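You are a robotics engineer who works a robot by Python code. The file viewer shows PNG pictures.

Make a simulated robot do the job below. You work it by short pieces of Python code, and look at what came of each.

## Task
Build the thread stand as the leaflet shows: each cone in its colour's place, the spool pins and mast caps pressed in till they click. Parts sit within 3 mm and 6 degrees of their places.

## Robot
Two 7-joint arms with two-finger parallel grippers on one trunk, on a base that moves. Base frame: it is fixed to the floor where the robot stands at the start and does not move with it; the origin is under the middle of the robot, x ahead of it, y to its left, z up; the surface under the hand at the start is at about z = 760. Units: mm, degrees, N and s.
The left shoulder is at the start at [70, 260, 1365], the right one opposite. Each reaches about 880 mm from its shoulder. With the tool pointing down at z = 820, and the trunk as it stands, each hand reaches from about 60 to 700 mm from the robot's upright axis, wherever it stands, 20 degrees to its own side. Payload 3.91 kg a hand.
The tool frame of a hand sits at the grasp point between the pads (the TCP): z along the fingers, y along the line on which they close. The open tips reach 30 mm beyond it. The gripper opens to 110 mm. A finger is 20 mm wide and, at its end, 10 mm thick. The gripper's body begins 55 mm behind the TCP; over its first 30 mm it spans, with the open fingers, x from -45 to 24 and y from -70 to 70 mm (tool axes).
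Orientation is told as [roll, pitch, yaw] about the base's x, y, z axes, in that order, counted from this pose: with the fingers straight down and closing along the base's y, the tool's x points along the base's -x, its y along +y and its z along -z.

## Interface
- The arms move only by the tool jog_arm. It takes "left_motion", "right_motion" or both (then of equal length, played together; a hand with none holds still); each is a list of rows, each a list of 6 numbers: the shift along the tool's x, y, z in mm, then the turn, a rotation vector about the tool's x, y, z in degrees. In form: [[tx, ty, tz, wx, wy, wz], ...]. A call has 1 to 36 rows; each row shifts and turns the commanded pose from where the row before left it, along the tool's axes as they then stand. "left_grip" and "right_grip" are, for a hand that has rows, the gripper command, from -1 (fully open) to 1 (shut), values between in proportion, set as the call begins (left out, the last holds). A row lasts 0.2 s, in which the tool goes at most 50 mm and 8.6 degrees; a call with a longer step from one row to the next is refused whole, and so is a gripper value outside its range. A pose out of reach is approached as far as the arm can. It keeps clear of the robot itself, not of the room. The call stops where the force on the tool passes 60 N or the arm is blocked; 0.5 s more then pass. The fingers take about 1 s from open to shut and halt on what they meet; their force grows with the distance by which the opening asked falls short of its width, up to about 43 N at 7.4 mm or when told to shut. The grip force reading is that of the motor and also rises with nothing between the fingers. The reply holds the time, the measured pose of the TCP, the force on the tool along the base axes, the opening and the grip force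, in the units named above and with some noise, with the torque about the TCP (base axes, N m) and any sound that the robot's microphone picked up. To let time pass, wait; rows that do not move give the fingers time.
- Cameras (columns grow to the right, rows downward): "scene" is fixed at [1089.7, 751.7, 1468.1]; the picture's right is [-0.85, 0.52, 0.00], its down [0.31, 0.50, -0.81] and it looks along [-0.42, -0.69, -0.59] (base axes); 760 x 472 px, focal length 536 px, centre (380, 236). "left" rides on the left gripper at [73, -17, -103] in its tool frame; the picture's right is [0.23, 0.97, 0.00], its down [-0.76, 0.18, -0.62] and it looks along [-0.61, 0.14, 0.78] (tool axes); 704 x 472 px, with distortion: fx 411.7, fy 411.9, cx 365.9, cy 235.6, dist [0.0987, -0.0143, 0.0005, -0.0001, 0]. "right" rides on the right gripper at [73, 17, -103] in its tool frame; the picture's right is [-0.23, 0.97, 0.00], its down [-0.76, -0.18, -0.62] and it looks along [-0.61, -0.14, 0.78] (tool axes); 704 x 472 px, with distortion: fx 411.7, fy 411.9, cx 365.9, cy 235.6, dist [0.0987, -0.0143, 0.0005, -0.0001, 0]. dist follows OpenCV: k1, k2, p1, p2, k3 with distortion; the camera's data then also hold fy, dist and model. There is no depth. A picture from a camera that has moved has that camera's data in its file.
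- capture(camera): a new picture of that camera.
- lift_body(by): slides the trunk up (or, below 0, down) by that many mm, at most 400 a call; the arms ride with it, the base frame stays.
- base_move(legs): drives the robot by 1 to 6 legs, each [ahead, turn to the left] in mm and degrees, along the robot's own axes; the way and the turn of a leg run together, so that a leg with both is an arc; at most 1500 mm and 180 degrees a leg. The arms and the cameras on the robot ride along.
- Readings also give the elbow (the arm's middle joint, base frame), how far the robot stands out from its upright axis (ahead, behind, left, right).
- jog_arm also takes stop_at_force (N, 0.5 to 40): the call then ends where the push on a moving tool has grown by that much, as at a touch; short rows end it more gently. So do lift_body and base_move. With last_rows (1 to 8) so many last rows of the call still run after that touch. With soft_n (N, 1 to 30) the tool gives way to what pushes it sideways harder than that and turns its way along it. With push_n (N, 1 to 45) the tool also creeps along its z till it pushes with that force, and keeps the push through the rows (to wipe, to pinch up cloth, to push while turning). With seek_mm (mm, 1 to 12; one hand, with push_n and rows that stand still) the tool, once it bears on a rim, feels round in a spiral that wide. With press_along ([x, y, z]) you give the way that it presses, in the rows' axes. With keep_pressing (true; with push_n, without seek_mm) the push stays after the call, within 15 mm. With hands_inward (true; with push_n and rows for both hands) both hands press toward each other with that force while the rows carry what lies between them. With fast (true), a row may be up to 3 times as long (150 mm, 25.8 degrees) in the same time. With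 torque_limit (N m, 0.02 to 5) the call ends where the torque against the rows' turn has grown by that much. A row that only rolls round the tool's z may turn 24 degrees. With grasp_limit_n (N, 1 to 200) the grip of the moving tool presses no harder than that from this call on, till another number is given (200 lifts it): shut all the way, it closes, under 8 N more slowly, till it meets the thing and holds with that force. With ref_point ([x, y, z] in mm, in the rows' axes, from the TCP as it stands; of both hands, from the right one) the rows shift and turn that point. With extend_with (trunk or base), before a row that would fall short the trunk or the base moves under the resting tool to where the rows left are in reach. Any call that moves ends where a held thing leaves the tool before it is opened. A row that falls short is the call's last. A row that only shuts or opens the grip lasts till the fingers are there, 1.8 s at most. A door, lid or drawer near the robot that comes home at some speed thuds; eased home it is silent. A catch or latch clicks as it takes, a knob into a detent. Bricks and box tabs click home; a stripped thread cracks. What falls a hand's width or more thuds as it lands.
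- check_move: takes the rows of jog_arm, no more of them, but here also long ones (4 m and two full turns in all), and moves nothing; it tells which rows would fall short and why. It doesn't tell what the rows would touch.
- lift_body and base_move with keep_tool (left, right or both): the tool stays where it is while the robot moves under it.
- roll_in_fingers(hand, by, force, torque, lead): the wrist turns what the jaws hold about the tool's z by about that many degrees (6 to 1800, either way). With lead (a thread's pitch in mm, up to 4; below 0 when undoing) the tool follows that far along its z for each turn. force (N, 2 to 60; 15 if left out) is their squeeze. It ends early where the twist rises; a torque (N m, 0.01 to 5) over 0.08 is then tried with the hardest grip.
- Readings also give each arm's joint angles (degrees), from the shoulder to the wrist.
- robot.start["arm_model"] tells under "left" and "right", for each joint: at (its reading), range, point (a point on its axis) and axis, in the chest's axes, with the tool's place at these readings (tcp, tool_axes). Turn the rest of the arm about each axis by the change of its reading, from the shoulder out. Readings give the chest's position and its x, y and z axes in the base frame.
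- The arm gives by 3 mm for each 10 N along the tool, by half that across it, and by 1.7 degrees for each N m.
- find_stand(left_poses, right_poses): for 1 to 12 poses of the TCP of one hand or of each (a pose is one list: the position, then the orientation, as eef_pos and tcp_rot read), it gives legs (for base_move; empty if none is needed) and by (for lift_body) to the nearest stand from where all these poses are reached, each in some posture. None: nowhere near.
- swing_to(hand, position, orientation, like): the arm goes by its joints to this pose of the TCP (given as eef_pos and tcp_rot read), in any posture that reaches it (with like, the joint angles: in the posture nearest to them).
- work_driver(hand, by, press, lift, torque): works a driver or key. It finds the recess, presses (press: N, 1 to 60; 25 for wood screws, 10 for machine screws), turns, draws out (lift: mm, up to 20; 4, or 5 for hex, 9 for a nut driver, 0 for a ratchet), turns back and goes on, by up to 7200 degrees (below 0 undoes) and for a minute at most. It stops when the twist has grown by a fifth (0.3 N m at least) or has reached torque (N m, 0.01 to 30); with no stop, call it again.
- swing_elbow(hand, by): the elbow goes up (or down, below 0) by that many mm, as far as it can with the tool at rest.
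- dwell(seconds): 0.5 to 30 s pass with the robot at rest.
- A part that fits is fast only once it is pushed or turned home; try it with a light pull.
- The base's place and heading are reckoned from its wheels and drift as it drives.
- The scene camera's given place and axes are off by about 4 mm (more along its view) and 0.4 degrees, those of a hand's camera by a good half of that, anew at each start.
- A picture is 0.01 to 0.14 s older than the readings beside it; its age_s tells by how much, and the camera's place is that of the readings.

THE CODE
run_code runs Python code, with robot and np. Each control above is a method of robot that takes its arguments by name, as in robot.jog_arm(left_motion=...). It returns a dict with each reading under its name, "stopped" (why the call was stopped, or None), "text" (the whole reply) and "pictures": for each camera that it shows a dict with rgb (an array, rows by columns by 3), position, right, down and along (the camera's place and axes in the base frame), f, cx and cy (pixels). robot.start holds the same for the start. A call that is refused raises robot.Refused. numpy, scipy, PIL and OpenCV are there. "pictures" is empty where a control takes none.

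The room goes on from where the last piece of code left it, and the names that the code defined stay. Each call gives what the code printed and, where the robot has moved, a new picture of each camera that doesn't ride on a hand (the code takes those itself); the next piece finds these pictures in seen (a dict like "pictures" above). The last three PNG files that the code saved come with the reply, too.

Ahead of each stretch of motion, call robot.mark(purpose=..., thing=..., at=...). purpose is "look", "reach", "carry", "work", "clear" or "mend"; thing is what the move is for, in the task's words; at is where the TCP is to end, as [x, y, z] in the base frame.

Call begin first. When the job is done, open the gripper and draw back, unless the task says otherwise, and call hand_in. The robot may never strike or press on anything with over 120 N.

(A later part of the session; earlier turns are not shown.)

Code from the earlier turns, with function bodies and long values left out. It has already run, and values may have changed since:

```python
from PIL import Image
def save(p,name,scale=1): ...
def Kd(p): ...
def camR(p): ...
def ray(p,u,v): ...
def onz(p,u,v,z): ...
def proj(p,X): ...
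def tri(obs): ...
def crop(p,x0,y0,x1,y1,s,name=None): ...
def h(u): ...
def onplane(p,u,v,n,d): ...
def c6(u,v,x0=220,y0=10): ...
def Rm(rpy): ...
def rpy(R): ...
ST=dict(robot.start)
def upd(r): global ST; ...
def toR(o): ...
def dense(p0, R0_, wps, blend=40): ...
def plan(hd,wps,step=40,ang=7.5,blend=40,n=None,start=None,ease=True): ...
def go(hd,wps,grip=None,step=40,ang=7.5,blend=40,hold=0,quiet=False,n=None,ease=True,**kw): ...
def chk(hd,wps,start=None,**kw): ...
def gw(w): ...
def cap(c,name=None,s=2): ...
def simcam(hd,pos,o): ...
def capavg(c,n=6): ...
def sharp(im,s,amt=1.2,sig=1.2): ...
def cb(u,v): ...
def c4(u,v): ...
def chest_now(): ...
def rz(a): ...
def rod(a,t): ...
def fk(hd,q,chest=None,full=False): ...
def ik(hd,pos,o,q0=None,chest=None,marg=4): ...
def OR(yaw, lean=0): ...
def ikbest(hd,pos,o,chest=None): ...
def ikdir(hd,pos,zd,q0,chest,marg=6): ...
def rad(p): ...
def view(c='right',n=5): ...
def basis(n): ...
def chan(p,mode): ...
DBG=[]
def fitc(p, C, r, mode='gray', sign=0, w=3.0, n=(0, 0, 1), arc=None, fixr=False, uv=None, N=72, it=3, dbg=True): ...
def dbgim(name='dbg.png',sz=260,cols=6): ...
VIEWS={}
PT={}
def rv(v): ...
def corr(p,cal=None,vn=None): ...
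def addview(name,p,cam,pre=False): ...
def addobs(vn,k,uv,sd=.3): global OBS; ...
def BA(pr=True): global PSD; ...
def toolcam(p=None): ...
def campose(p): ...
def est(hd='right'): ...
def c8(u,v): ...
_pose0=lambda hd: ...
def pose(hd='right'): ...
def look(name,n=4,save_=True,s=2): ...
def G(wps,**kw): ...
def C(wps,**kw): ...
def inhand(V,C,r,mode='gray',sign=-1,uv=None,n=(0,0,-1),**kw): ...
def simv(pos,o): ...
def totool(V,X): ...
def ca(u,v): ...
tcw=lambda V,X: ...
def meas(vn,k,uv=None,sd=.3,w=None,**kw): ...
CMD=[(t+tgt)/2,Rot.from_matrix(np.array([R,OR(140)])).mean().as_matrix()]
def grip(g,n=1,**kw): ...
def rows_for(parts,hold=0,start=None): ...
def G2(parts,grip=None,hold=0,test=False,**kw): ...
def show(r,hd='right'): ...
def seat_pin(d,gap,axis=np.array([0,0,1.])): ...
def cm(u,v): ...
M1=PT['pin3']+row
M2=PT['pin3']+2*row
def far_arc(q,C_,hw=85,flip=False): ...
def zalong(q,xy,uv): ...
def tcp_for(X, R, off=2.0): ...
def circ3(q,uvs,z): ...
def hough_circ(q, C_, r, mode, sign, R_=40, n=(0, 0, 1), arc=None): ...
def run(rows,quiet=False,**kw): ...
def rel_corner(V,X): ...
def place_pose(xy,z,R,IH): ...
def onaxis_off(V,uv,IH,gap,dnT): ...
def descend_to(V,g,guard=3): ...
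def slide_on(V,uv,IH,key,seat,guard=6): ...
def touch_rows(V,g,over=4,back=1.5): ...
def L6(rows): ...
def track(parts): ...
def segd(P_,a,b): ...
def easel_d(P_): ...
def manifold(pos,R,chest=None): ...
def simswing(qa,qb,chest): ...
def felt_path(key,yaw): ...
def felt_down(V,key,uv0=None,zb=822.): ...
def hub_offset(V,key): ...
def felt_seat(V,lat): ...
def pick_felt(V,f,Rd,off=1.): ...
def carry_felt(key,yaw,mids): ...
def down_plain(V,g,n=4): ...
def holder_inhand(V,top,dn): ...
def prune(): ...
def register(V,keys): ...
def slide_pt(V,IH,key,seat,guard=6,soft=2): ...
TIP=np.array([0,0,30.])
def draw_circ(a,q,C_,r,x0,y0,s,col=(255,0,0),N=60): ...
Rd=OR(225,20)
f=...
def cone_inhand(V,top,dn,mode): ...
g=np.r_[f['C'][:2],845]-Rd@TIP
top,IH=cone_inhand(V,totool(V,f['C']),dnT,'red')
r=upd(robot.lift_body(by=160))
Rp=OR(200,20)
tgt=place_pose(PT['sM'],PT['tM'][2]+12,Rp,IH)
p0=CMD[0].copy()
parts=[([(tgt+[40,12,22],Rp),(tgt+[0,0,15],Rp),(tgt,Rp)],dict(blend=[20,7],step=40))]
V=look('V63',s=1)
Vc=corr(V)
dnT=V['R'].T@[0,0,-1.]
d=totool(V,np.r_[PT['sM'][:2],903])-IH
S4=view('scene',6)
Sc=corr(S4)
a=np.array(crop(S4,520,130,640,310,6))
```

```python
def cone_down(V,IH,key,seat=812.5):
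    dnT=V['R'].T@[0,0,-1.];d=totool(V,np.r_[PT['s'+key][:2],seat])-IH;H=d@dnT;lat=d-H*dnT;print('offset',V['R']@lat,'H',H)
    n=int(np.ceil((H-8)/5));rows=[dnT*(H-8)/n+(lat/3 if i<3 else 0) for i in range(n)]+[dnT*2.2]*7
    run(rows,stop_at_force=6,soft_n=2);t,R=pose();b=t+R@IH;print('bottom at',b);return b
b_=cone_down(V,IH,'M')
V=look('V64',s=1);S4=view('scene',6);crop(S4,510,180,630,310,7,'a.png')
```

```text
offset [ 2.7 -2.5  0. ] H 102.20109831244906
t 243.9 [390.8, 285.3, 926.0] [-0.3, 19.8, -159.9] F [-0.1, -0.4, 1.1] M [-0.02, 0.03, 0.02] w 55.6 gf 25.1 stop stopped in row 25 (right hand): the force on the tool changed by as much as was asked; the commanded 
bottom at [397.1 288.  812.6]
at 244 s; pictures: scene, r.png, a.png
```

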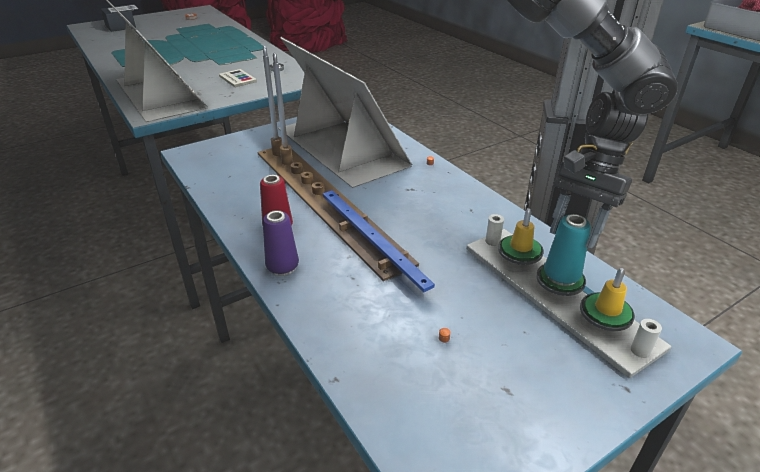

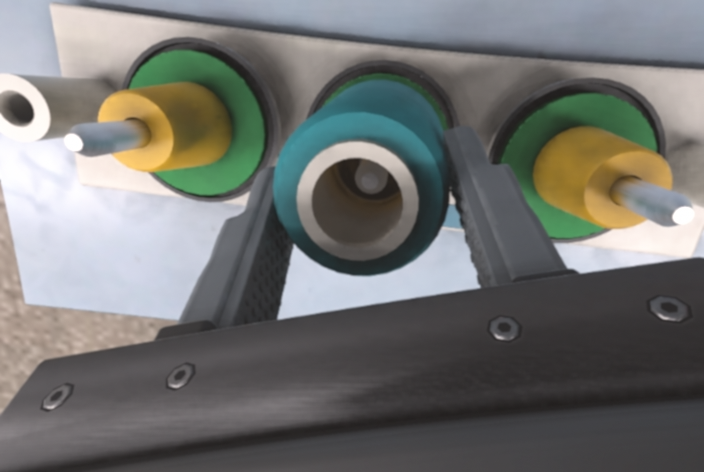

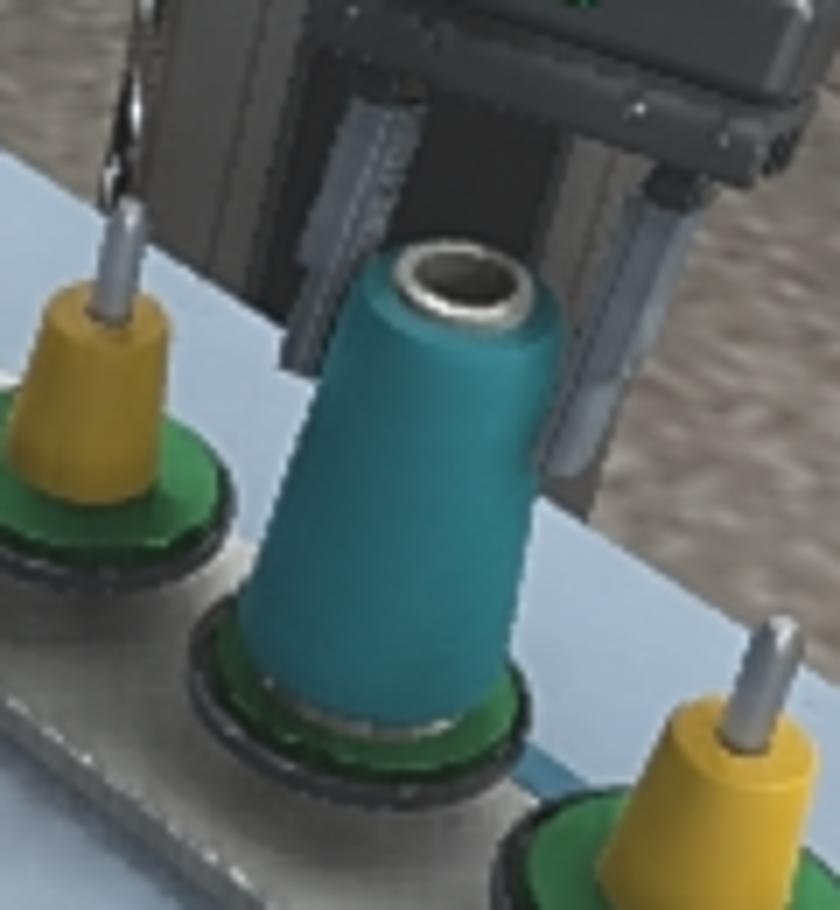

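```python
Vc=corr(V);dnT=V['R'].T@[0,0,-1.]
t2,_=cone_inhand(V,top,dnT,'red')
ft=fitc(Vc,np.r_[PT['sM'][:2],897],5.5,'gray',-1,uv=(370,177),w=4,arc=[(60,120)]);print('pin',ft)
register(V,['mL']);Vc=corr(V)
for k in ('tL','tR'):
    f_=fitc(Vc,PT[k],3.05,'gray',-1,w=6);print(k,f_ and (f_['C']-PT[k],f_['r'],f_['res']))
fr=fitc(Vc,np.r_[PT['sM'][:2],808.5],44.8,'gray',1,arc=[(-90,65)],w=4,fixr=True);print('dish',fr)
print('cone top',tcw(V,t2),'bottom',tcw(V,IH),'socket',PT['sM']);dbgim()
```

```text
top [ 12.7  -0.5 -11.5] 12.41 0.03
pin {'C': array([396.5, 286.9, 897. ]), 'r': 6.15, 'uv': array([370.7, 177.2]), 'res': 0.04, 'n': 40}
seen {'mL': [0.9, -0.5, 0.0]} view shift [-0.5  0.1  0.2  0.   0.   0. ]
tL (array([1.1, 0.5, 0. ]), 3.11, 0.03)
tR (array([-0.3, -0.5,  0. ]), 3.04, 0.0)
dish {'C': array([396.1, 287.6, 808.5]), 'r': 44.8, 'uv': array([380.4, 146.2]), 'res': 0.05, 'n': 24}
cone top [397.2 288.2 941.1] bottom [396.4 288.2 812.8] socket [395.6 286.9 797.7]
at 244 s; pictures: dbg.png
```

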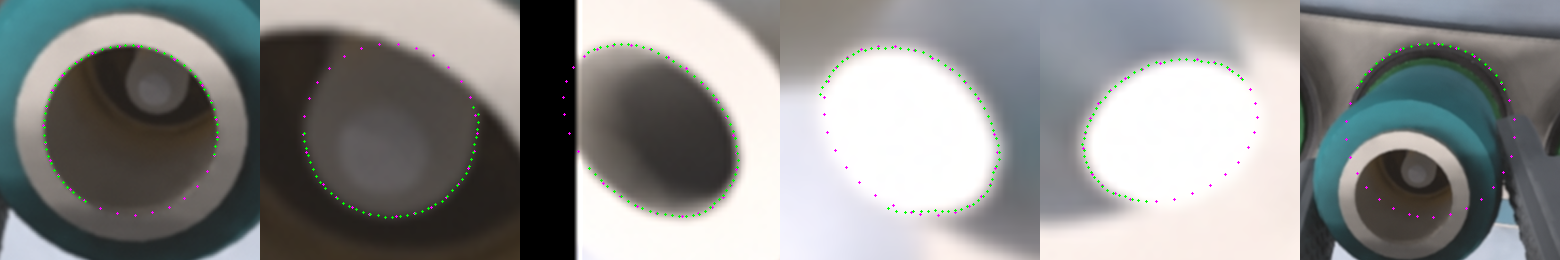

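```python
robot.mark(purpose='clear',thing='teal cone',at=[391,285,1010])
grip(gw(82));p0=CMD[0].copy()
Rd=OR(190);g=np.r_[PT['purple'][:2],875];tgt=g+[0,0,65]
robot.mark(purpose='reach',thing='purple cone',at=[float(x) for x in g])
parts=[([(p0+[0,0,90],None),(tgt+[0,0,40],Rd),(tgt,Rd)],dict(blend=[25,20],step=45))]
if G2(parts+[([(g,None)],dict(step=45))],test=True):
    G2(parts,hold=2);V=look('V65',s=1);Vc=corr(V);print(V['tcp'],tgt,ST['right_joint angles'],ST['right_elbow'])
    f=hough_circ(Vc,PT['purple'],12.2,'g',1,R_=15);print(f,PT['purple']);DBG.clear()
    if f and f['score']>.5 and np.linalg.norm(f['C']-PT['purple'])<4:
        g=np.r_[f['C'][:2],875];down_plain(V,g,5);grip(1,grasp_limit_n=30)
        V=look('V66',save_=False);save(V,'a.png',1);dnT=V['R'].T@[0,0,-1.];top,IH=cone_inhand(V,totool(V,f['C']),dnT,'g');dbgim()
        Rp=OR(190);tgt=place_pose(PT['sR'],PT['tR'][2]+12,Rp,IH);p0=CMD[0].copy()
        parts=[([(p0+[0,0,25],None)],dict(step=25,ease=False)),([(np.r_[p0[:2]+[-20,15],tgt[2]+10],Rp),(tgt+[50,-25,22],Rp),(tgt+[0,0,15],Rp),(tgt,Rp)],dict(blend=[70,25,7],step=42))]
        G2(parts+[([(tgt-[0,0,108],None)],dict(step=45,ease=False))],test=True);print(track(parts))
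```

```text
t 244.8 [390.9, 285.4, 925.9] [-0.3, 19.8, -159.9] F [-0.5, 0.0, -0.3] M [0.0, -0.02, 0.01] w 81.8 gf 0.0 stop  
18 every row is in reach
t 248.5 [818.4, -64.8, 936.8] [-0.4, -0.3, -169.9] F [-0.7, 0.6, 0.6] M [0.01, -0.03, -0.03] w 81.8 gf 0.0 stop  
[818.2 -65.7 937.5] [817.5 -65.5 940. ] [73.1, 56.7, -122.2, 52.1, -45.7, 18.8, -45.5] [641.1, -142.5, 1345.4]
{'C': array([816.6, -66.1, 889.3]), 'r': 12.3, 'uv': array([369.8, 148.4]), 'res': 0.04, 'n': 72, 'score': 0.67} [817.5 -65.5 889.3]
t 250.1 [817.1, -65.3, 874.5] [-0.4, -0.3, -170.0] F [-0.4, 0.2, 0.0] M [-0.02, 0.0, 0.02] w 81.8 gf 0.0 stop  
t 251.2 [817.2, -65.4, 874.1] [-0.3, -0.1, -169.9] F [1.1, -0.8, 1.3] M [-0.01, -0.07, -0.04] w 58.1 gf 19.6 stop  
top [ -1.1  -1.  -14.8] 12.38 0.03
21 every row is in reach
[([629.0, -117.0, 1305.0], -38, 0), ([633.0, -124.0, 1317.0], -40, 0), ([637.0, -136.0, 1336.0], -42, 0), ([641.0, -157.0, 1368.0], -48, 0), ([641.0, -175.0, 1394.0], -53, 0), ([639.0, -191.0, 1411.0], -58, 0), ([638.0, -197.0, 1418.0], -61, 0), ([639.0, -194.0, 1419.0], -62, 0), ([641.0, -184.0, 1419.0], -63, 0), ([644.0, -168.0, 1419.0], -63, 0), ([647.0, -146.0, 1417.0], -64, 0), ([648.0, -117.0, 1416.0], -65, 0), ([648.0, -84.0, 1413.0], -66, 0), ([643.0, -46.0, 1410.0], -67, 0), ([634.0, -5.0, 1407.0], -68, 0), ([620.0, 37.0, 1403.0], -69, 0), ([600.0, 77.0, 1395.0], -70, 0), ([595.0, 84.0, 1381.0], -69, 0)]
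at 251 s; pictures: scene, r.png, a.png, dbg.png
```

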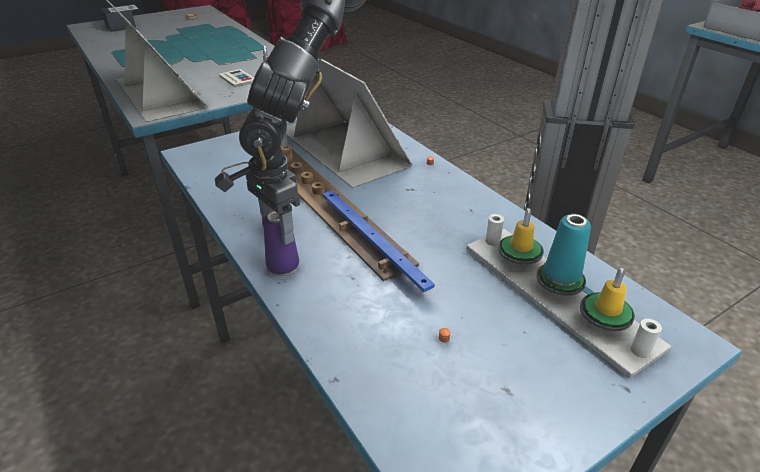

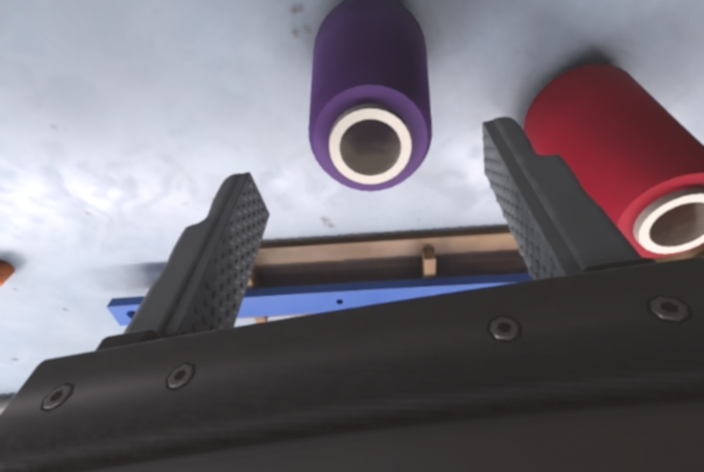

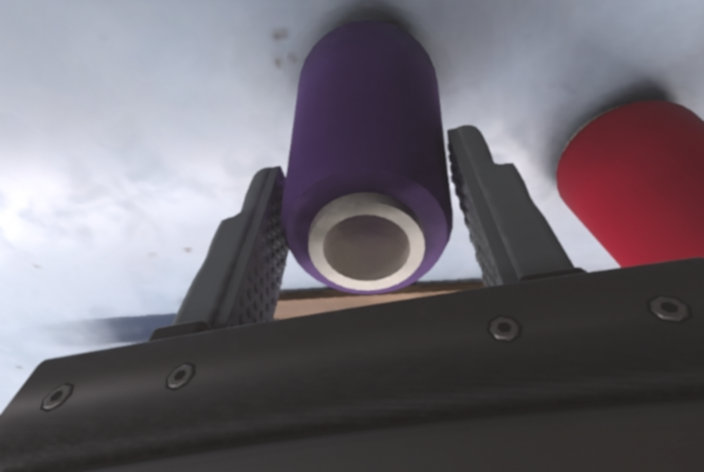

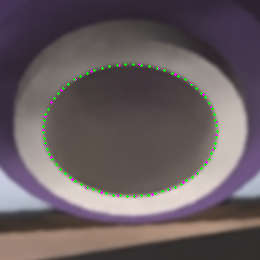

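```python
r=run([[0]]*3,right_grip=1)
if 50<ST['right_width']<57.5:
    V=look('V66',save_=False);top,IH=cone_inhand(V,top,dnT,'g');tgt=place_pose(PT['sR'],PT['tR'][2]+12,Rp,IH)
    parts=[([(p0+[0,0,25],None)],dict(step=25,ease=False)),([(np.r_[p0[:2]+[-20,15],tgt[2]+10],Rp),(tgt+[50,-25,22],Rp),(tgt+[0,0,15],Rp),(tgt,Rp)],dict(blend=[70,25,7],step=42))]
    robot.mark(purpose='carry',thing='purple cone',at=[float(x) for x in tgt-[0,0,102]])
    G2(parts,hold=2);V=look('V67',s=1);Vc=corr(V);dnT=V['R'].T@[0,0,-1.];print(V['tcp'],tgt)
    t2,_=cone_inhand(V,top,dnT,'g');register(V,['mR']);dbgim()
    d=totool(V,np.r_[PT['sR'][:2],903])-IH;print(V['R']@d)
    S4=view('scene',6);S4['pre']=True;Sc=corr(S4);a=np.array(crop(S4,480,100,600,280,6))
    for z,r_ in [(9,34),(128.3,16)]:draw_circ(a,Sc,tcw(V,IH)+[0,0,z],r_,480,100,6)
    Image.fromarray(a).save('a.png')
```

```text
t 252.1 [817.4, -65.0, 874.3] [-0.3, -0.2, -169.9] F [-0.3, 0.2, -0.9] M [0.03, -0.03, 0.0] w 58.2 gf 24.8 stop
at 252 s; pictures: scene
```

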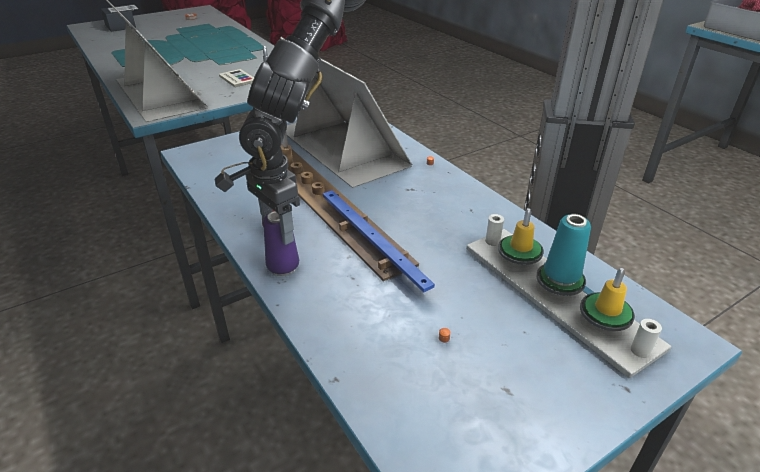

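```python
V=look('V66',save_=False);top,IH=cone_inhand(V,top,dnT,'g');tgt=place_pose(PT['sR'],PT['tR'][2]+12,Rp,IH)
parts=[([(p0+[0,0,25],None)],dict(step=25,ease=False)),([(np.r_[p0[:2]+[-20,15],tgt[2]+10],Rp),(tgt+[50,-25,22],Rp),(tgt+[0,0,15],Rp),(tgt,Rp)],dict(blend=[70,25,7],step=42))]
robot.mark(purpose='carry',thing='purple cone',at=[float(x) for x in tgt-[0,0,102]])
G2(parts,hold=2);V=look('V67',s=1);Vc=corr(V);dnT=V['R'].T@[0,0,-1.];print(V['tcp'],tgt)
t2,_=cone_inhand(V,top,dnT,'g');register(V,['mR']);dbgim()
d=totool(V,np.r_[PT['sR'][:2],903])-IH;print(V['R']@d)
S4=view('scene',6);S4['pre']=True;Sc=corr(S4);a=np.array(crop(S4,480,100,600,280,6))
for z,r_ in [(9,34),(128.3,16)]:draw_circ(a,Sc,tcw(V,IH)+[0,0,z],r_,480,100,6)
Image.fromarray(a).save('a.png')
```

```text
top [ -1.1  -1.  -14.8] 12.38 0.03
t 256.5 [398.6, 181.2, 1028.9] [-0.1, -0.1, -169.8] F [0.0, 0.0, -1.2] M [0.04, -0.04, 0.0] w 58.2 gf 24.7 stop  
[ 399.1  181.4 1028.2] [ 400.3  181.5 1029. ]
top [ -1.   -0.9 -14.8] 12.38 0.04
seen {'mR': [0.2, 0.4, 0.0]} view shift [-0.1 -0.2  0.1 -0.   0.   0. ]
[  1.7   0.2 -11.8]
at 256 s; pictures: scene, r.png, dbg.png, a.png
```

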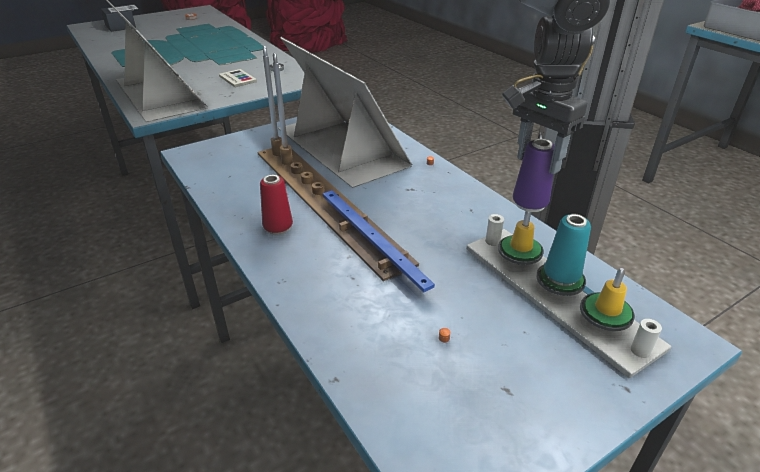

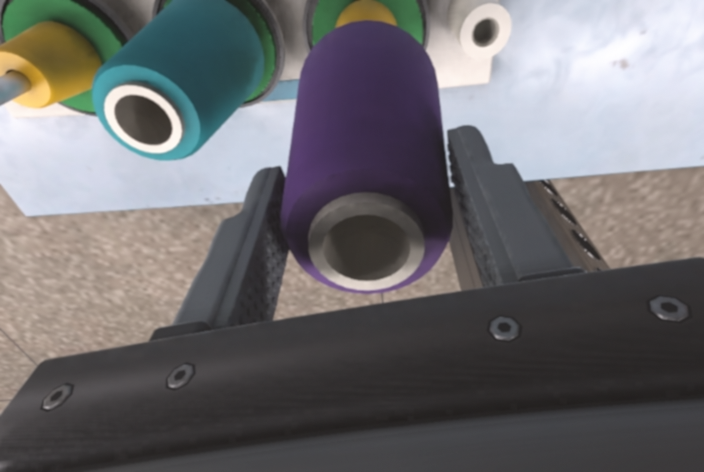

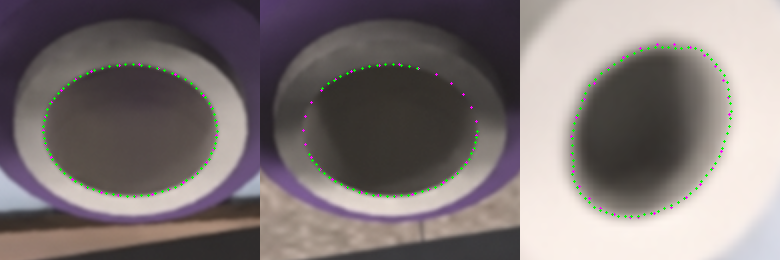

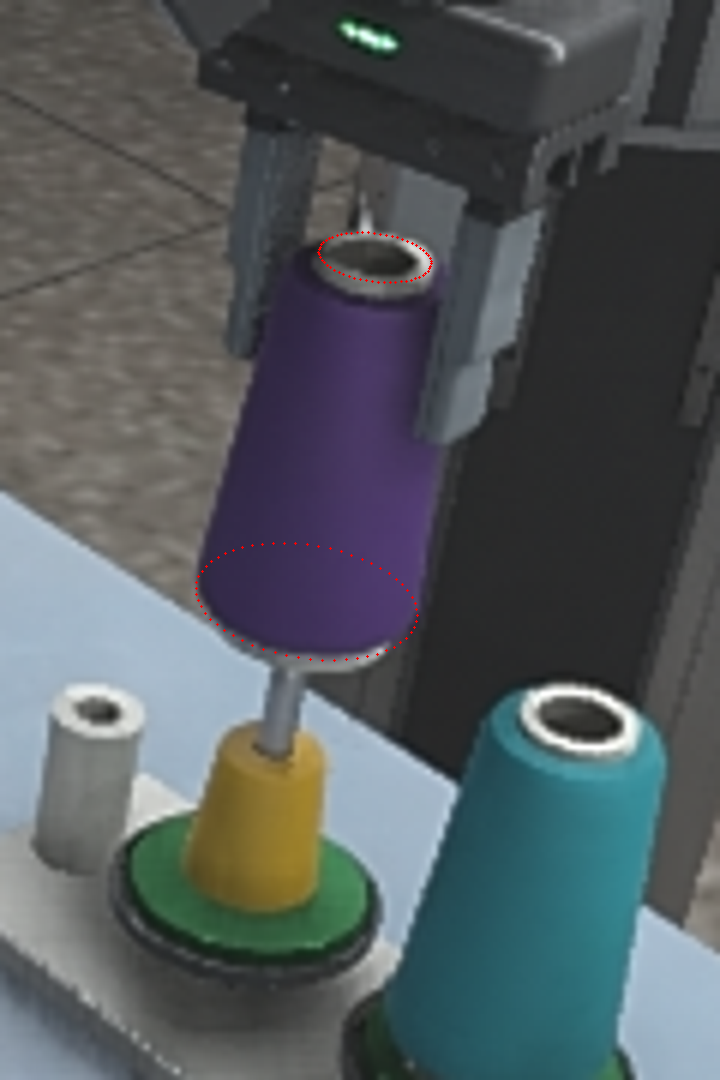

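```python
b_=cone_down(V,IH,'R')
V=look('V68',s=1);Vc=corr(V);dnT=V['R'].T@[0,0,-1.];t2,_=cone_inhand(V,top,dnT,'g');register(V,['mR']);Vc=corr(V)
fr=fitc(Vc,np.r_[PT['sR'][:2],808.5],44.8,'gray',1,arc=[(0,50),(180,50)],w=4,fixr=True);print('dish',fr)
print('cone top',tcw(V,t2),'bottom',tcw(V,IH),'socket',PT['sR']);dbgim()
```

```text
offset [1.7 0.3 0. ] H 102.30863404387652
t 261.8 [401.9, 181.5, 925.7] [-0.1, -0.2, -169.8] F [0.2, -0.1, 0.0] M [-0.03, 0.09, 0.01] w 58.1 gf 25.1 stop stopped in row 25 (right hand): the force on the tool changed by as much as was asked; the commanded 
bottom at [400.2 181.7 812.4]
top [ -1.   -0.9 -14.8] 12.37 0.03
seen {'mR': [0.1, 0.2, 0.0]} view shift [-0.  -0.1  0.1 -0.   0.   0. ]
dish {'C': array([399.7, 181.7, 808.5]), 'r': 44.8, 'uv': array([366.3,  87.8]), 'res': 0.14, 'n': 26}
cone top [400.2 181.9 940.7] bottom [400.1 181.5 812.4] socket [399.6 181.8 797.6]
at 262 s; pictures: scene, r.png, dbg.png
```

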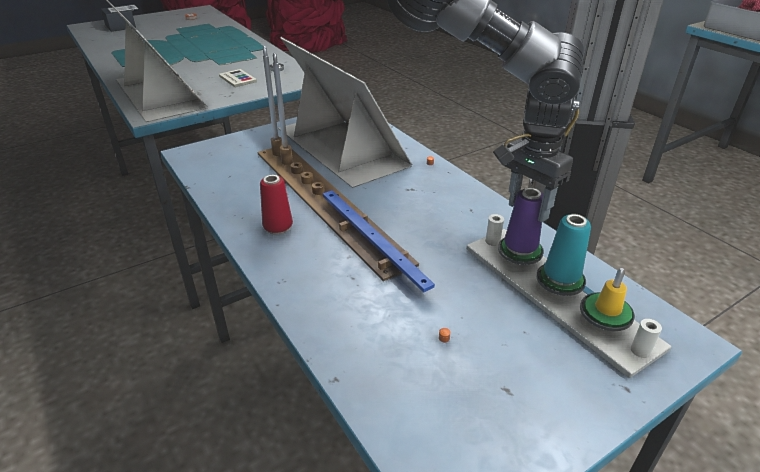

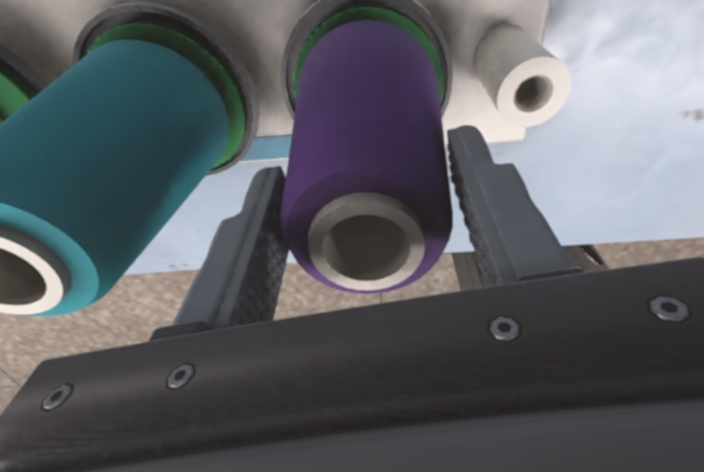

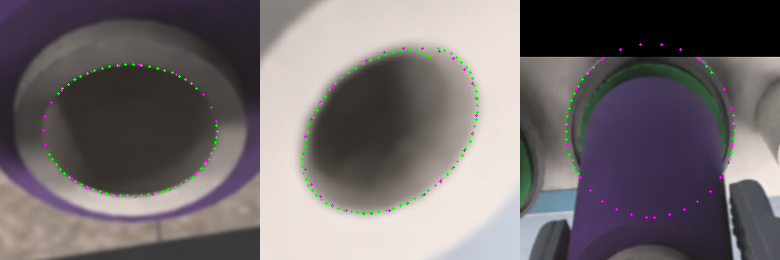

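```python
print(ST['time'],ST['right_eef_pos'],ST['right_width'],pose()[0],CMD[0],rpy(CMD[1]))
V=look('V68b',s=1);del VIEWS['V68b']
p0=CMD[0].copy();Rd=OR(180);g=np.r_[PT['red'][:2],875];tgt=g+[0,0,65]
parts=[([(p0+[0,0,85],None),(tgt+[0,0,40],Rd),(tgt,Rd)],dict(blend=[25,20],step=45))]
G2(parts+[([(g,None)],dict(step=45))],test=True);print(track(parts))
```

```text
261.8 [401.9, 181.5, 925.7] 58.1 [401.4 181.4 925.9] [401.4 181.4 925.9] [  -0.   -0. -170.]
18 every row is in reach
[([586.0, 72.0, 1312.0], -64, 0), ([593.0, 77.0, 1345.0], -68, 0), ([611.0, 47.0, 1362.0], -68, 0), ([629.0, 1.0, 1365.0], -67, 0), ([640.0, -48.0, 1368.0], -65, 0), ([645.0, -98.0, 1373.0], -63, 0), ([644.0, -144.0, 1378.0], -61, 0), ([638.0, -186.0, 1384.0], -59, 0), ([629.0, -221.0, 1388.0], -57, 0), ([619.0, -248.0, 1392.0], -56, 0), ([610.0, -268.0, 1395.0], -54, 0), ([604.0, -281.0, 1396.0], -53, 0), ([600.0, -288.0, 1396.0], -52, 0), ([601.0, -287.0, 1394.0], -50, 0), ([607.0, -273.0, 1384.0], -45, 0), ([611.0, -261.0, 1372.0], -40, 0)]
at 262 s; pictures: scene, r.png
```

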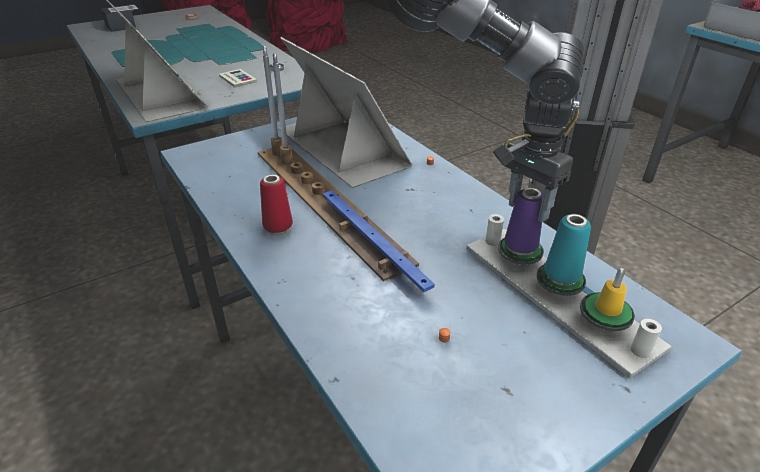

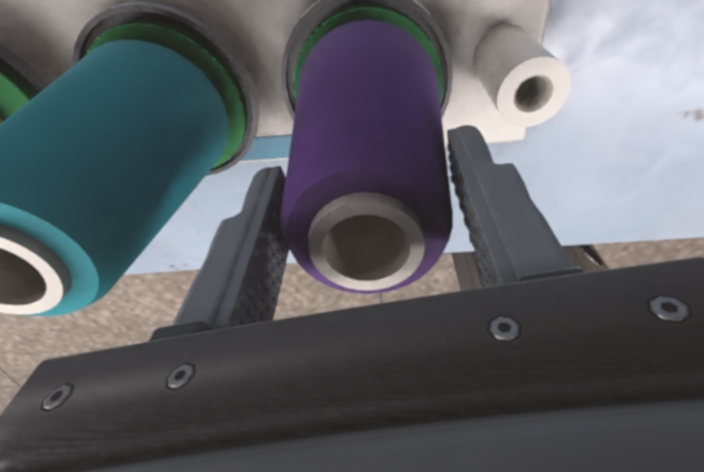

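```python
robot.mark(purpose='clear',thing='purple cone',at=[401,181,1010])
grip(gw(82));p0=CMD[0].copy()
robot.mark(purpose='reach',thing='red cone',at=[float(x) for x in g])
parts=[([(p0+[0,0,85],None),(tgt+[0,0,40],Rd),(tgt,Rd)],dict(blend=[25,20],step=45))]
G2(parts,hold=2);V=look('V69',s=1);Vc=corr(V);print(V['tcp'],tgt,ST['right_joint angles'],ST['right_elbow'])
f=hough_circ(Vc,PT['red'],12.2,'g',1,R_=15);print(f,PT['red']);DBG.clear()
if f and f['score']>.5 and np.linalg.norm(f['C']-PT['red'])<4:
    g=np.r_[f['C'][:2],875];down_plain(V,g,5);grip(1,grasp_limit_n=30)
    V=look('V70',save_=False);save(V,'a.png',1);dnT=V['R'].T@[0,0,-1.];top,IH=cone_inhand(V,totool(V,f['C']),dnT,'g');dbgim()
    Rp=OR(200);tgt=place_pose(PT['sL'],PT['tL'][2]+12,Rp,IH);p0=CMD[0].copy()
    parts=[([(p0+[0,0,25],None)],dict(step=25,ease=False)),([(np.r_[p0[:2]+[-10,25],tgt[2]],Rd),((540,370,tgt[2]+20),Rp),(tgt+[0,0,20],Rp),(tgt,Rp)],dict(blend=[70,80,10],step=44))]
    G2(parts+[([(tgt-[0,0,108],None)],dict(step=45,ease=False))],test=True)
```

```text
t 262.6 [401.9, 181.6, 925.6] [-0.1, -0.2, -169.8] F [0.3, 0.6, -0.2] M [0.0, -0.01, -0.03] w 81.9 gf 0.0 stop  
t 266.4 [773.6, -199.6, 938.2] [0.0, -0.2, -180.0] F [-0.2, -0.5, -0.6] M [0.01, 0.01, -0.01] w 81.9 gf 0.0 stop  
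[ 774.1 -200.4  938.1] [ 772.2 -201.2  940. ] [71.4, 75.1, -122.6, 67.9, -40.4, 12.6, -41.1] [609.2, -255.5, 1365.6]
{'C': array([ 770.9, -201.4,  889.2]), 'r': 12.3, 'uv': array([371.5, 151. ]), 'res': 0.0, 'n': 72, 'score': 0.66} [ 772.2 -201.2  889.2]
t 267.9 [770.9, -199.2, 875.0] [0.0, -0.2, -180.0] F [0.5, -0.9, 0.0] M [0.0, 0.0, 0.0] w 81.9 gf 0.1 stop  
t 269.0 [770.4, -200.1, 874.5] [0.0, -0.3, -180.0] F [0.6, -1.3, 1.5] M [-0.09, -0.04, -0.02] w 58.2 gf 28.5 stop  
top [  0.1  -0.6 -14.4] 12.37 0.03
26 every row is in reach
at 269 s; pictures: scene, r.png, a.png, dbg.png
```

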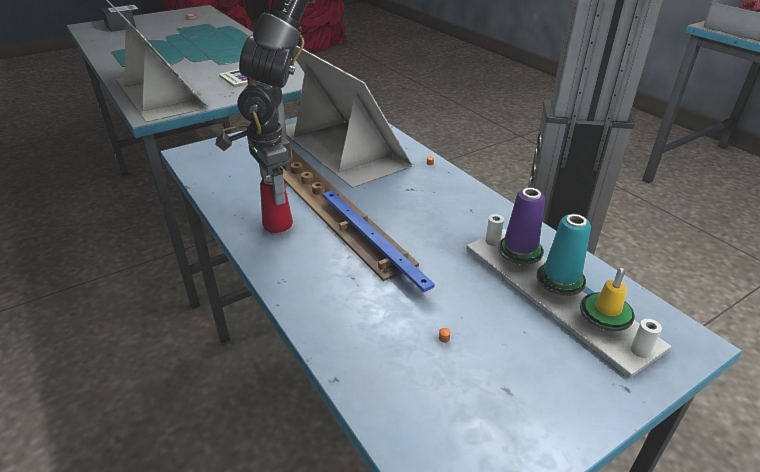

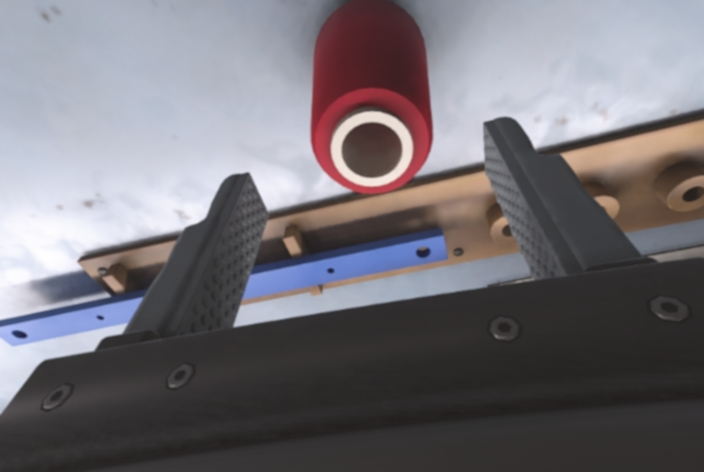

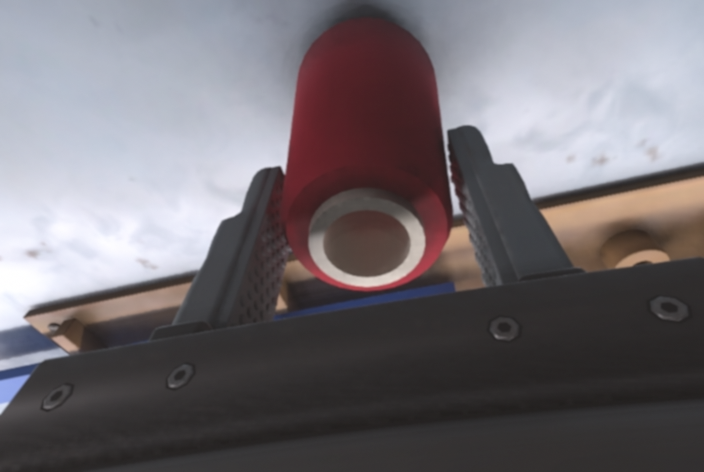

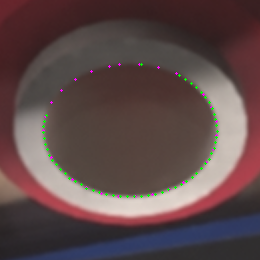

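```python
robot.mark(purpose='carry',thing='red cone',at=[float(x) for x in tgt-[0,0,102]])
G2(parts,hold=2);V=look('V71',s=1);Vc=corr(V);dnT=V['R'].T@[0,0,-1.];print(V['tcp'],tgt)
t2,_=cone_inhand(V,top,dnT,'g');register(V,['mL']);dbgim()
d=totool(V,np.r_[PT['sL'][:2],903])-IH;print(V['R']@d)
S4=view('scene',6);S4['pre']=True;Sc=corr(S4);a=np.array(crop(S4,570,160,690,345,6))
for z,r_ in [(9,34),(128.3,16)]:draw_circ(a,Sc,tcw(V,IH)+[0,0,z],r_,570,160,6,(255,255,0))
Image.fromarray(a).save('a.png')
```

```text
t 274.4 [387.6, 390.8, 1031.7] [-0.1, 0.0, -160.2] F [-0.4, -0.6, -1.5] M [-0.01, 0.03, -0.02] w 58.0 gf 28.1 stop  
[ 387.9  390.3 1032. ] [ 390.8  391.3 1029.3]
top [  0.1  -0.6 -14.4] 12.36 0.03
seen {'mL': [-0.1, 0.9, 0.0]} view shift [ 0.  -0.4 -0.1 -0.  -0.   0. ]
[  3.    1.5 -15. ]
at 274 s; pictures: scene, r.png, dbg.png, a.png
```

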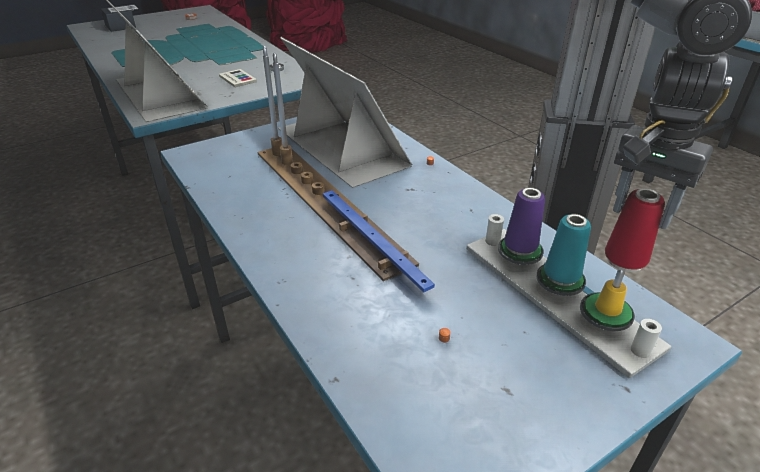

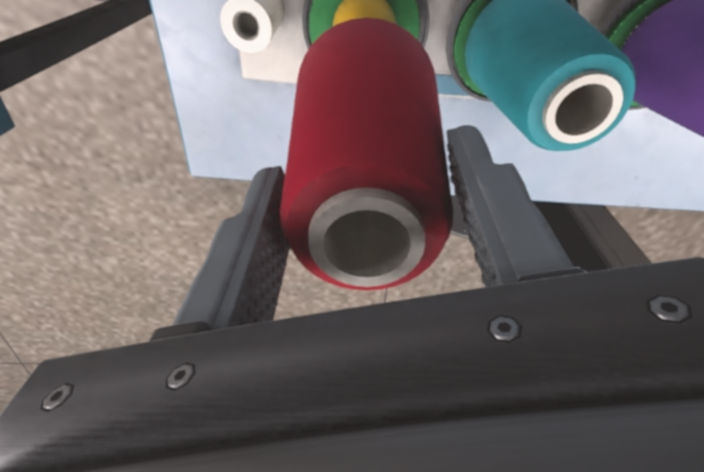

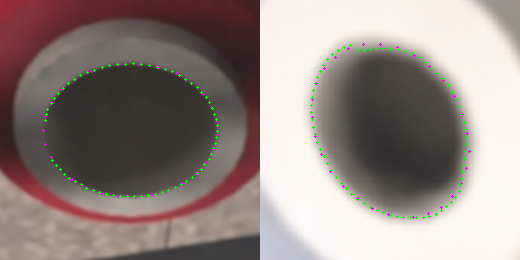

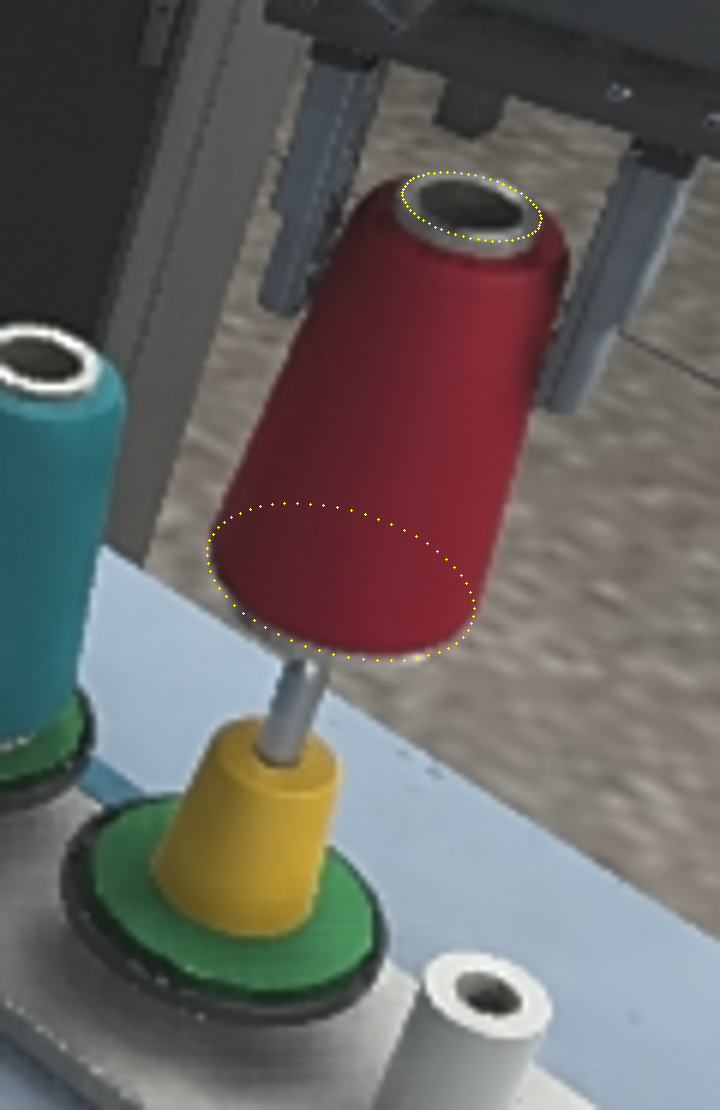

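```python
b_=cone_down(V,IH,'L')
V=look('V72',s=1);Vc=corr(V);dnT=V['R'].T@[0,0,-1.];t2,_=cone_inhand(V,top,dnT,'g');register(V,['mL']);Vc=corr(V)
fr=fitc(Vc,np.r_[PT['sL'][:2],808.5],44.8,'gray',1,arc=[(0,50),(180,50)],w=4,fixr=True);print('dish',fr)
print('cone top',tcw(V,t2),'bottom',tcw(V,IH),'socket',PT['sL']);dbgim()
```

```text
offset [ 3.   1.6 -0. ] H 105.5264553190849
t 280.0 [392.3, 392.2, 926.4] [0.0, -0.1, -160.1] F [-0.2, -1.6, 0.1] M [-0.11, 0.03, -0.02] w 58.0 gf 28.0 stop stopped in row 26 (right hand): the force on the tool changed by as much as was asked; the commanded 
bottom at [392.3 393.2 812.8]
top [  0.2  -0.6 -14.4] 12.36 0.03
seen {'mL': [0.7, 0.4, 0.0]} view shift [-0.4 -0.2  0.1 -0.   0.   0. ]
dish {'C': array([391.9, 391.6, 808.5]), 'r': 44.8, 'uv': array([368.,  84.]), 'res': 0.11, 'n': 32}
cone top [391.5 392.6 941.2] bottom [391.7 392.9 812.9] socket [391.6 392.4 797.3]
at 280 s; pictures: scene, r.png, dbg.png
```

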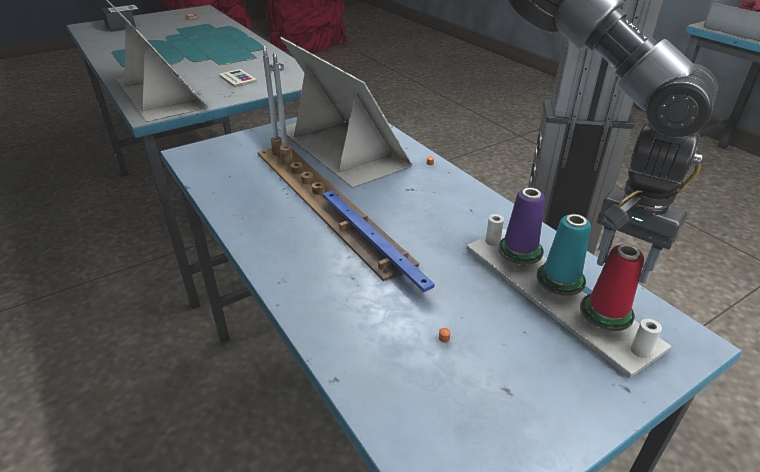

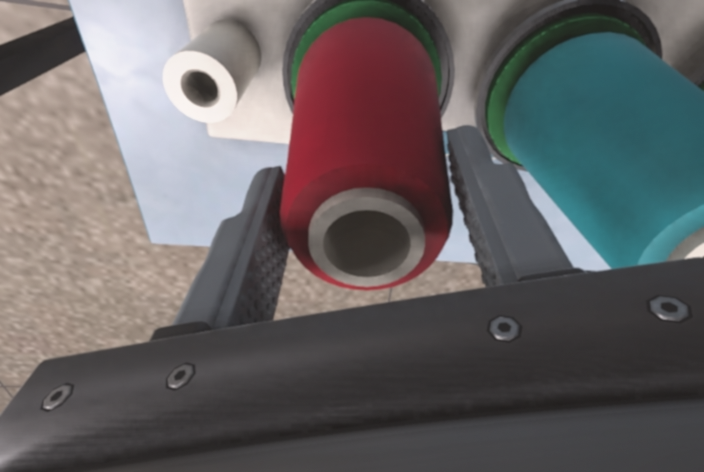

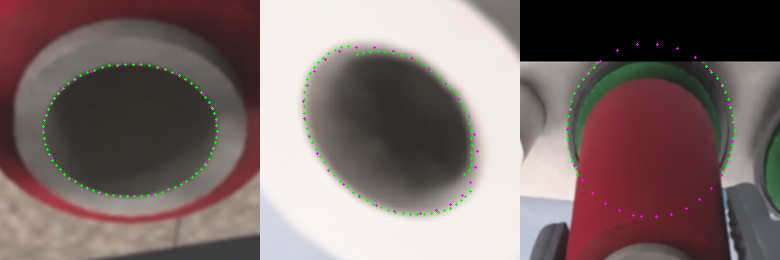

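```python
print(PT['mR'],PT['mL'],ST['chest position'])
def ikm(pos,R,q7s=(-130,0,130)):
    best=None
    for q0 in ([100,20,-110,125,-70,10],[90,0,-100,70,-70,0],[85,110,-105,85,-65,10]):
        for q7 in q7s:
            q,e=ik('right',pos,R,q0+[q7],marg=3)
            if best is None or e<best[1]-.3:best=(q,e)
            if e<.3:return best
    return best
for key in ('mR','mL'):
    print(key)
    for lean in (0,10,15,20,25):
        out=[]
        for yaw in ((20,60,90,110,130,340) if key=='mR' else (180,210,240,270,300)):
            R=OR(yaw,lean);es=[]
            for z in (1000,1085):
                q,e=ikm(np.r_[PT[key][:2],z]-R@[0,0,15],R);es.append(round(e))
            out.append('%d:%s q4 %d q7 %d'%(yaw,es,q[3],q[6]))
        print(' lean',lean,' | '.join(out))
```

```text
[402.2 104.6 836.9] [388.9 469.4 836.9] [26.8, 13.1, 1422.6]
mR
 lean 0 20:[0, 12] q4 140 q7 -136 | 60:[13, 17] q4 140 q7 -168 | 90:[0, 12] q4 140 q7 153 | 110:[0, 12] q4 140 q7 133 | 130:[0, 12] q4 140 q7 113 | 340:[0, 12] q4 140 q7 -96
 lean 10 20:[0, 0] q4 139 q7 -142 | 60:[7, 12] q4 140 q7 -168 | 90:[0, 0] q4 139 q7 159 | 110:[0, 0] q4 140 q7 144 | 130:[0, 3] q4 140 q7 125 | 340:[0, 4] q4 140 q7 -109
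 lean 15 20:[0, 0] q4 136 q7 -148 | 60:[3, 19] q4 138 q7 -168 | 90:[0, 0] q4 135 q7 158 | 110:[0, 0] q4 137 q7 144 | 130:[0, 0] q4 140 q7 132 | 340:[0, 0] q4 140 q7 -113
 lean 20 20:[0, 0] q4 132 q7 -153 | 60:[0, 14] q4 127 q7 168 | 90:[0, 0] q4 132 q7 156 | 110:[0, 0] q4 134 q7 144 | 130:[0, 0] q4 138 q7 134 | 340:[0, 0] q4 139 q7 -118
 lean 25 20:[0, 0] q4 129 q7 -157 | 60:[0, 7] q4 124 q7 168 | 90:[0, 0] q4 128 q7 154 | 110:[0, 0] q4 131 q7 144 | 130:[0, 0] q4 136 q7 135 | 340:[0, 0] q4 137 q7 -124
mL
 lean 0 180:[0, 0] q4 54 q7 28 | 210:[0, 0] q4 48 q7 -10 | 240:[0, 0] q4 49 q7 -38 | 270:[0, 0] q4 51 q7 -66 | 300:[0, 0] q4 53 q7 -92
 lean 10 180:[0, 0] q4 55 q7 32 | 210:[0, 0] q4 59 q7 -1 | 240:[0, 0] q4 66 q7 -28 | 270:[0, 0] q4 69 q7 -58 | 300:[0, 0] q4 67 q7 -89
 lean 15 180:[0, 0] q4 55 q7 34 | 210:[0, 0] q4 64 q7 3 | 240:[0, 0] q4 73 q7 -25 | 270:[0, 0] q4 75 q7 -57 | 300:[0, 0] q4 72 q7 -89
 lean 20 180:[4, 2] q4 53 q7 33 | 210:[0, 0] q4 67 q7 7 | 240:[0, 0] q4 78 q7 -22 | 270:[0, 0] q4 81 q7 -56 | 300:[0, 0] q4 77 q7 -90
 lean 25 180:[0, 9] q4 57 q7 37 | 210:[0, 0] q4 70 q7 12 | 240:[0, 0] q4 83 q7 -19 | 270:[0, 0] q4 86 q7 -56 | 300:[0, 0] q4 80 q7 -91
at 280 s; pictures: none, as the robot has not moved
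```

```python
robot.mark(purpose='clear',thing='red cone',at=[392,392,1020])
grip(gw(80));p0=CMD[0].copy()
Rd=OR(140);g=np.r_[M1[:2],1020];tgt=g+[0,0,88]
robot.mark(purpose='reach',thing='mast',at=[float(x) for x in g])
parts=[([(p0+[0,0,100],None),((620,20,1090),OR(175)),(tgt+[0,0,25],Rd),(tgt,Rd)],dict(blend=[25,150,12],step=46))]
if G2(parts+[([(g,None)],dict(step=45))],test=True):
    G2(parts,hold=2,grip=gw(80));V=look('V73',s=2);Vc=corr(V);print(V['tcp'],tgt,ST['right_joint angles'],ST['right_elbow'])
    print(proj(Vc,np.r_[M1[:2],1061])*2,proj(Vc,np.r_[M1[:2],1036])*2,proj(Vc,np.r_[M1[:2],814])*2,proj(Vc,np.r_[M2[:2],1061])*2)
```

```text
t 280.7 [392.1, 392.4, 926.2] [0.0, -0.1, -160.1] F [0.3, -0.1, -0.7] M [0.01, 0.02, -0.01] w 79.8 gf 0.0 stop  
26 every row is in reach
t 286.2 [636.1, -461.8, 1105.1] [0.1, 0.1, 140.1] F [-0.2, 0.0, -0.2] M [0.04, -0.06, 0.0] w 79.8 gf 0.0 stop  
[ 636.5 -462.4 1105.1] [ 638.9 -460.8 1108. ] [69.9, 120.9, -101.6, 85.7, -61.8, 12.1, -34.3] [422.4, -447.6, 1474.1]
[720.5 300.7] [721.5 247.8] [725.2  27.2] [939.9   5.1]
at 286 s; pictures: scene, r.png
```

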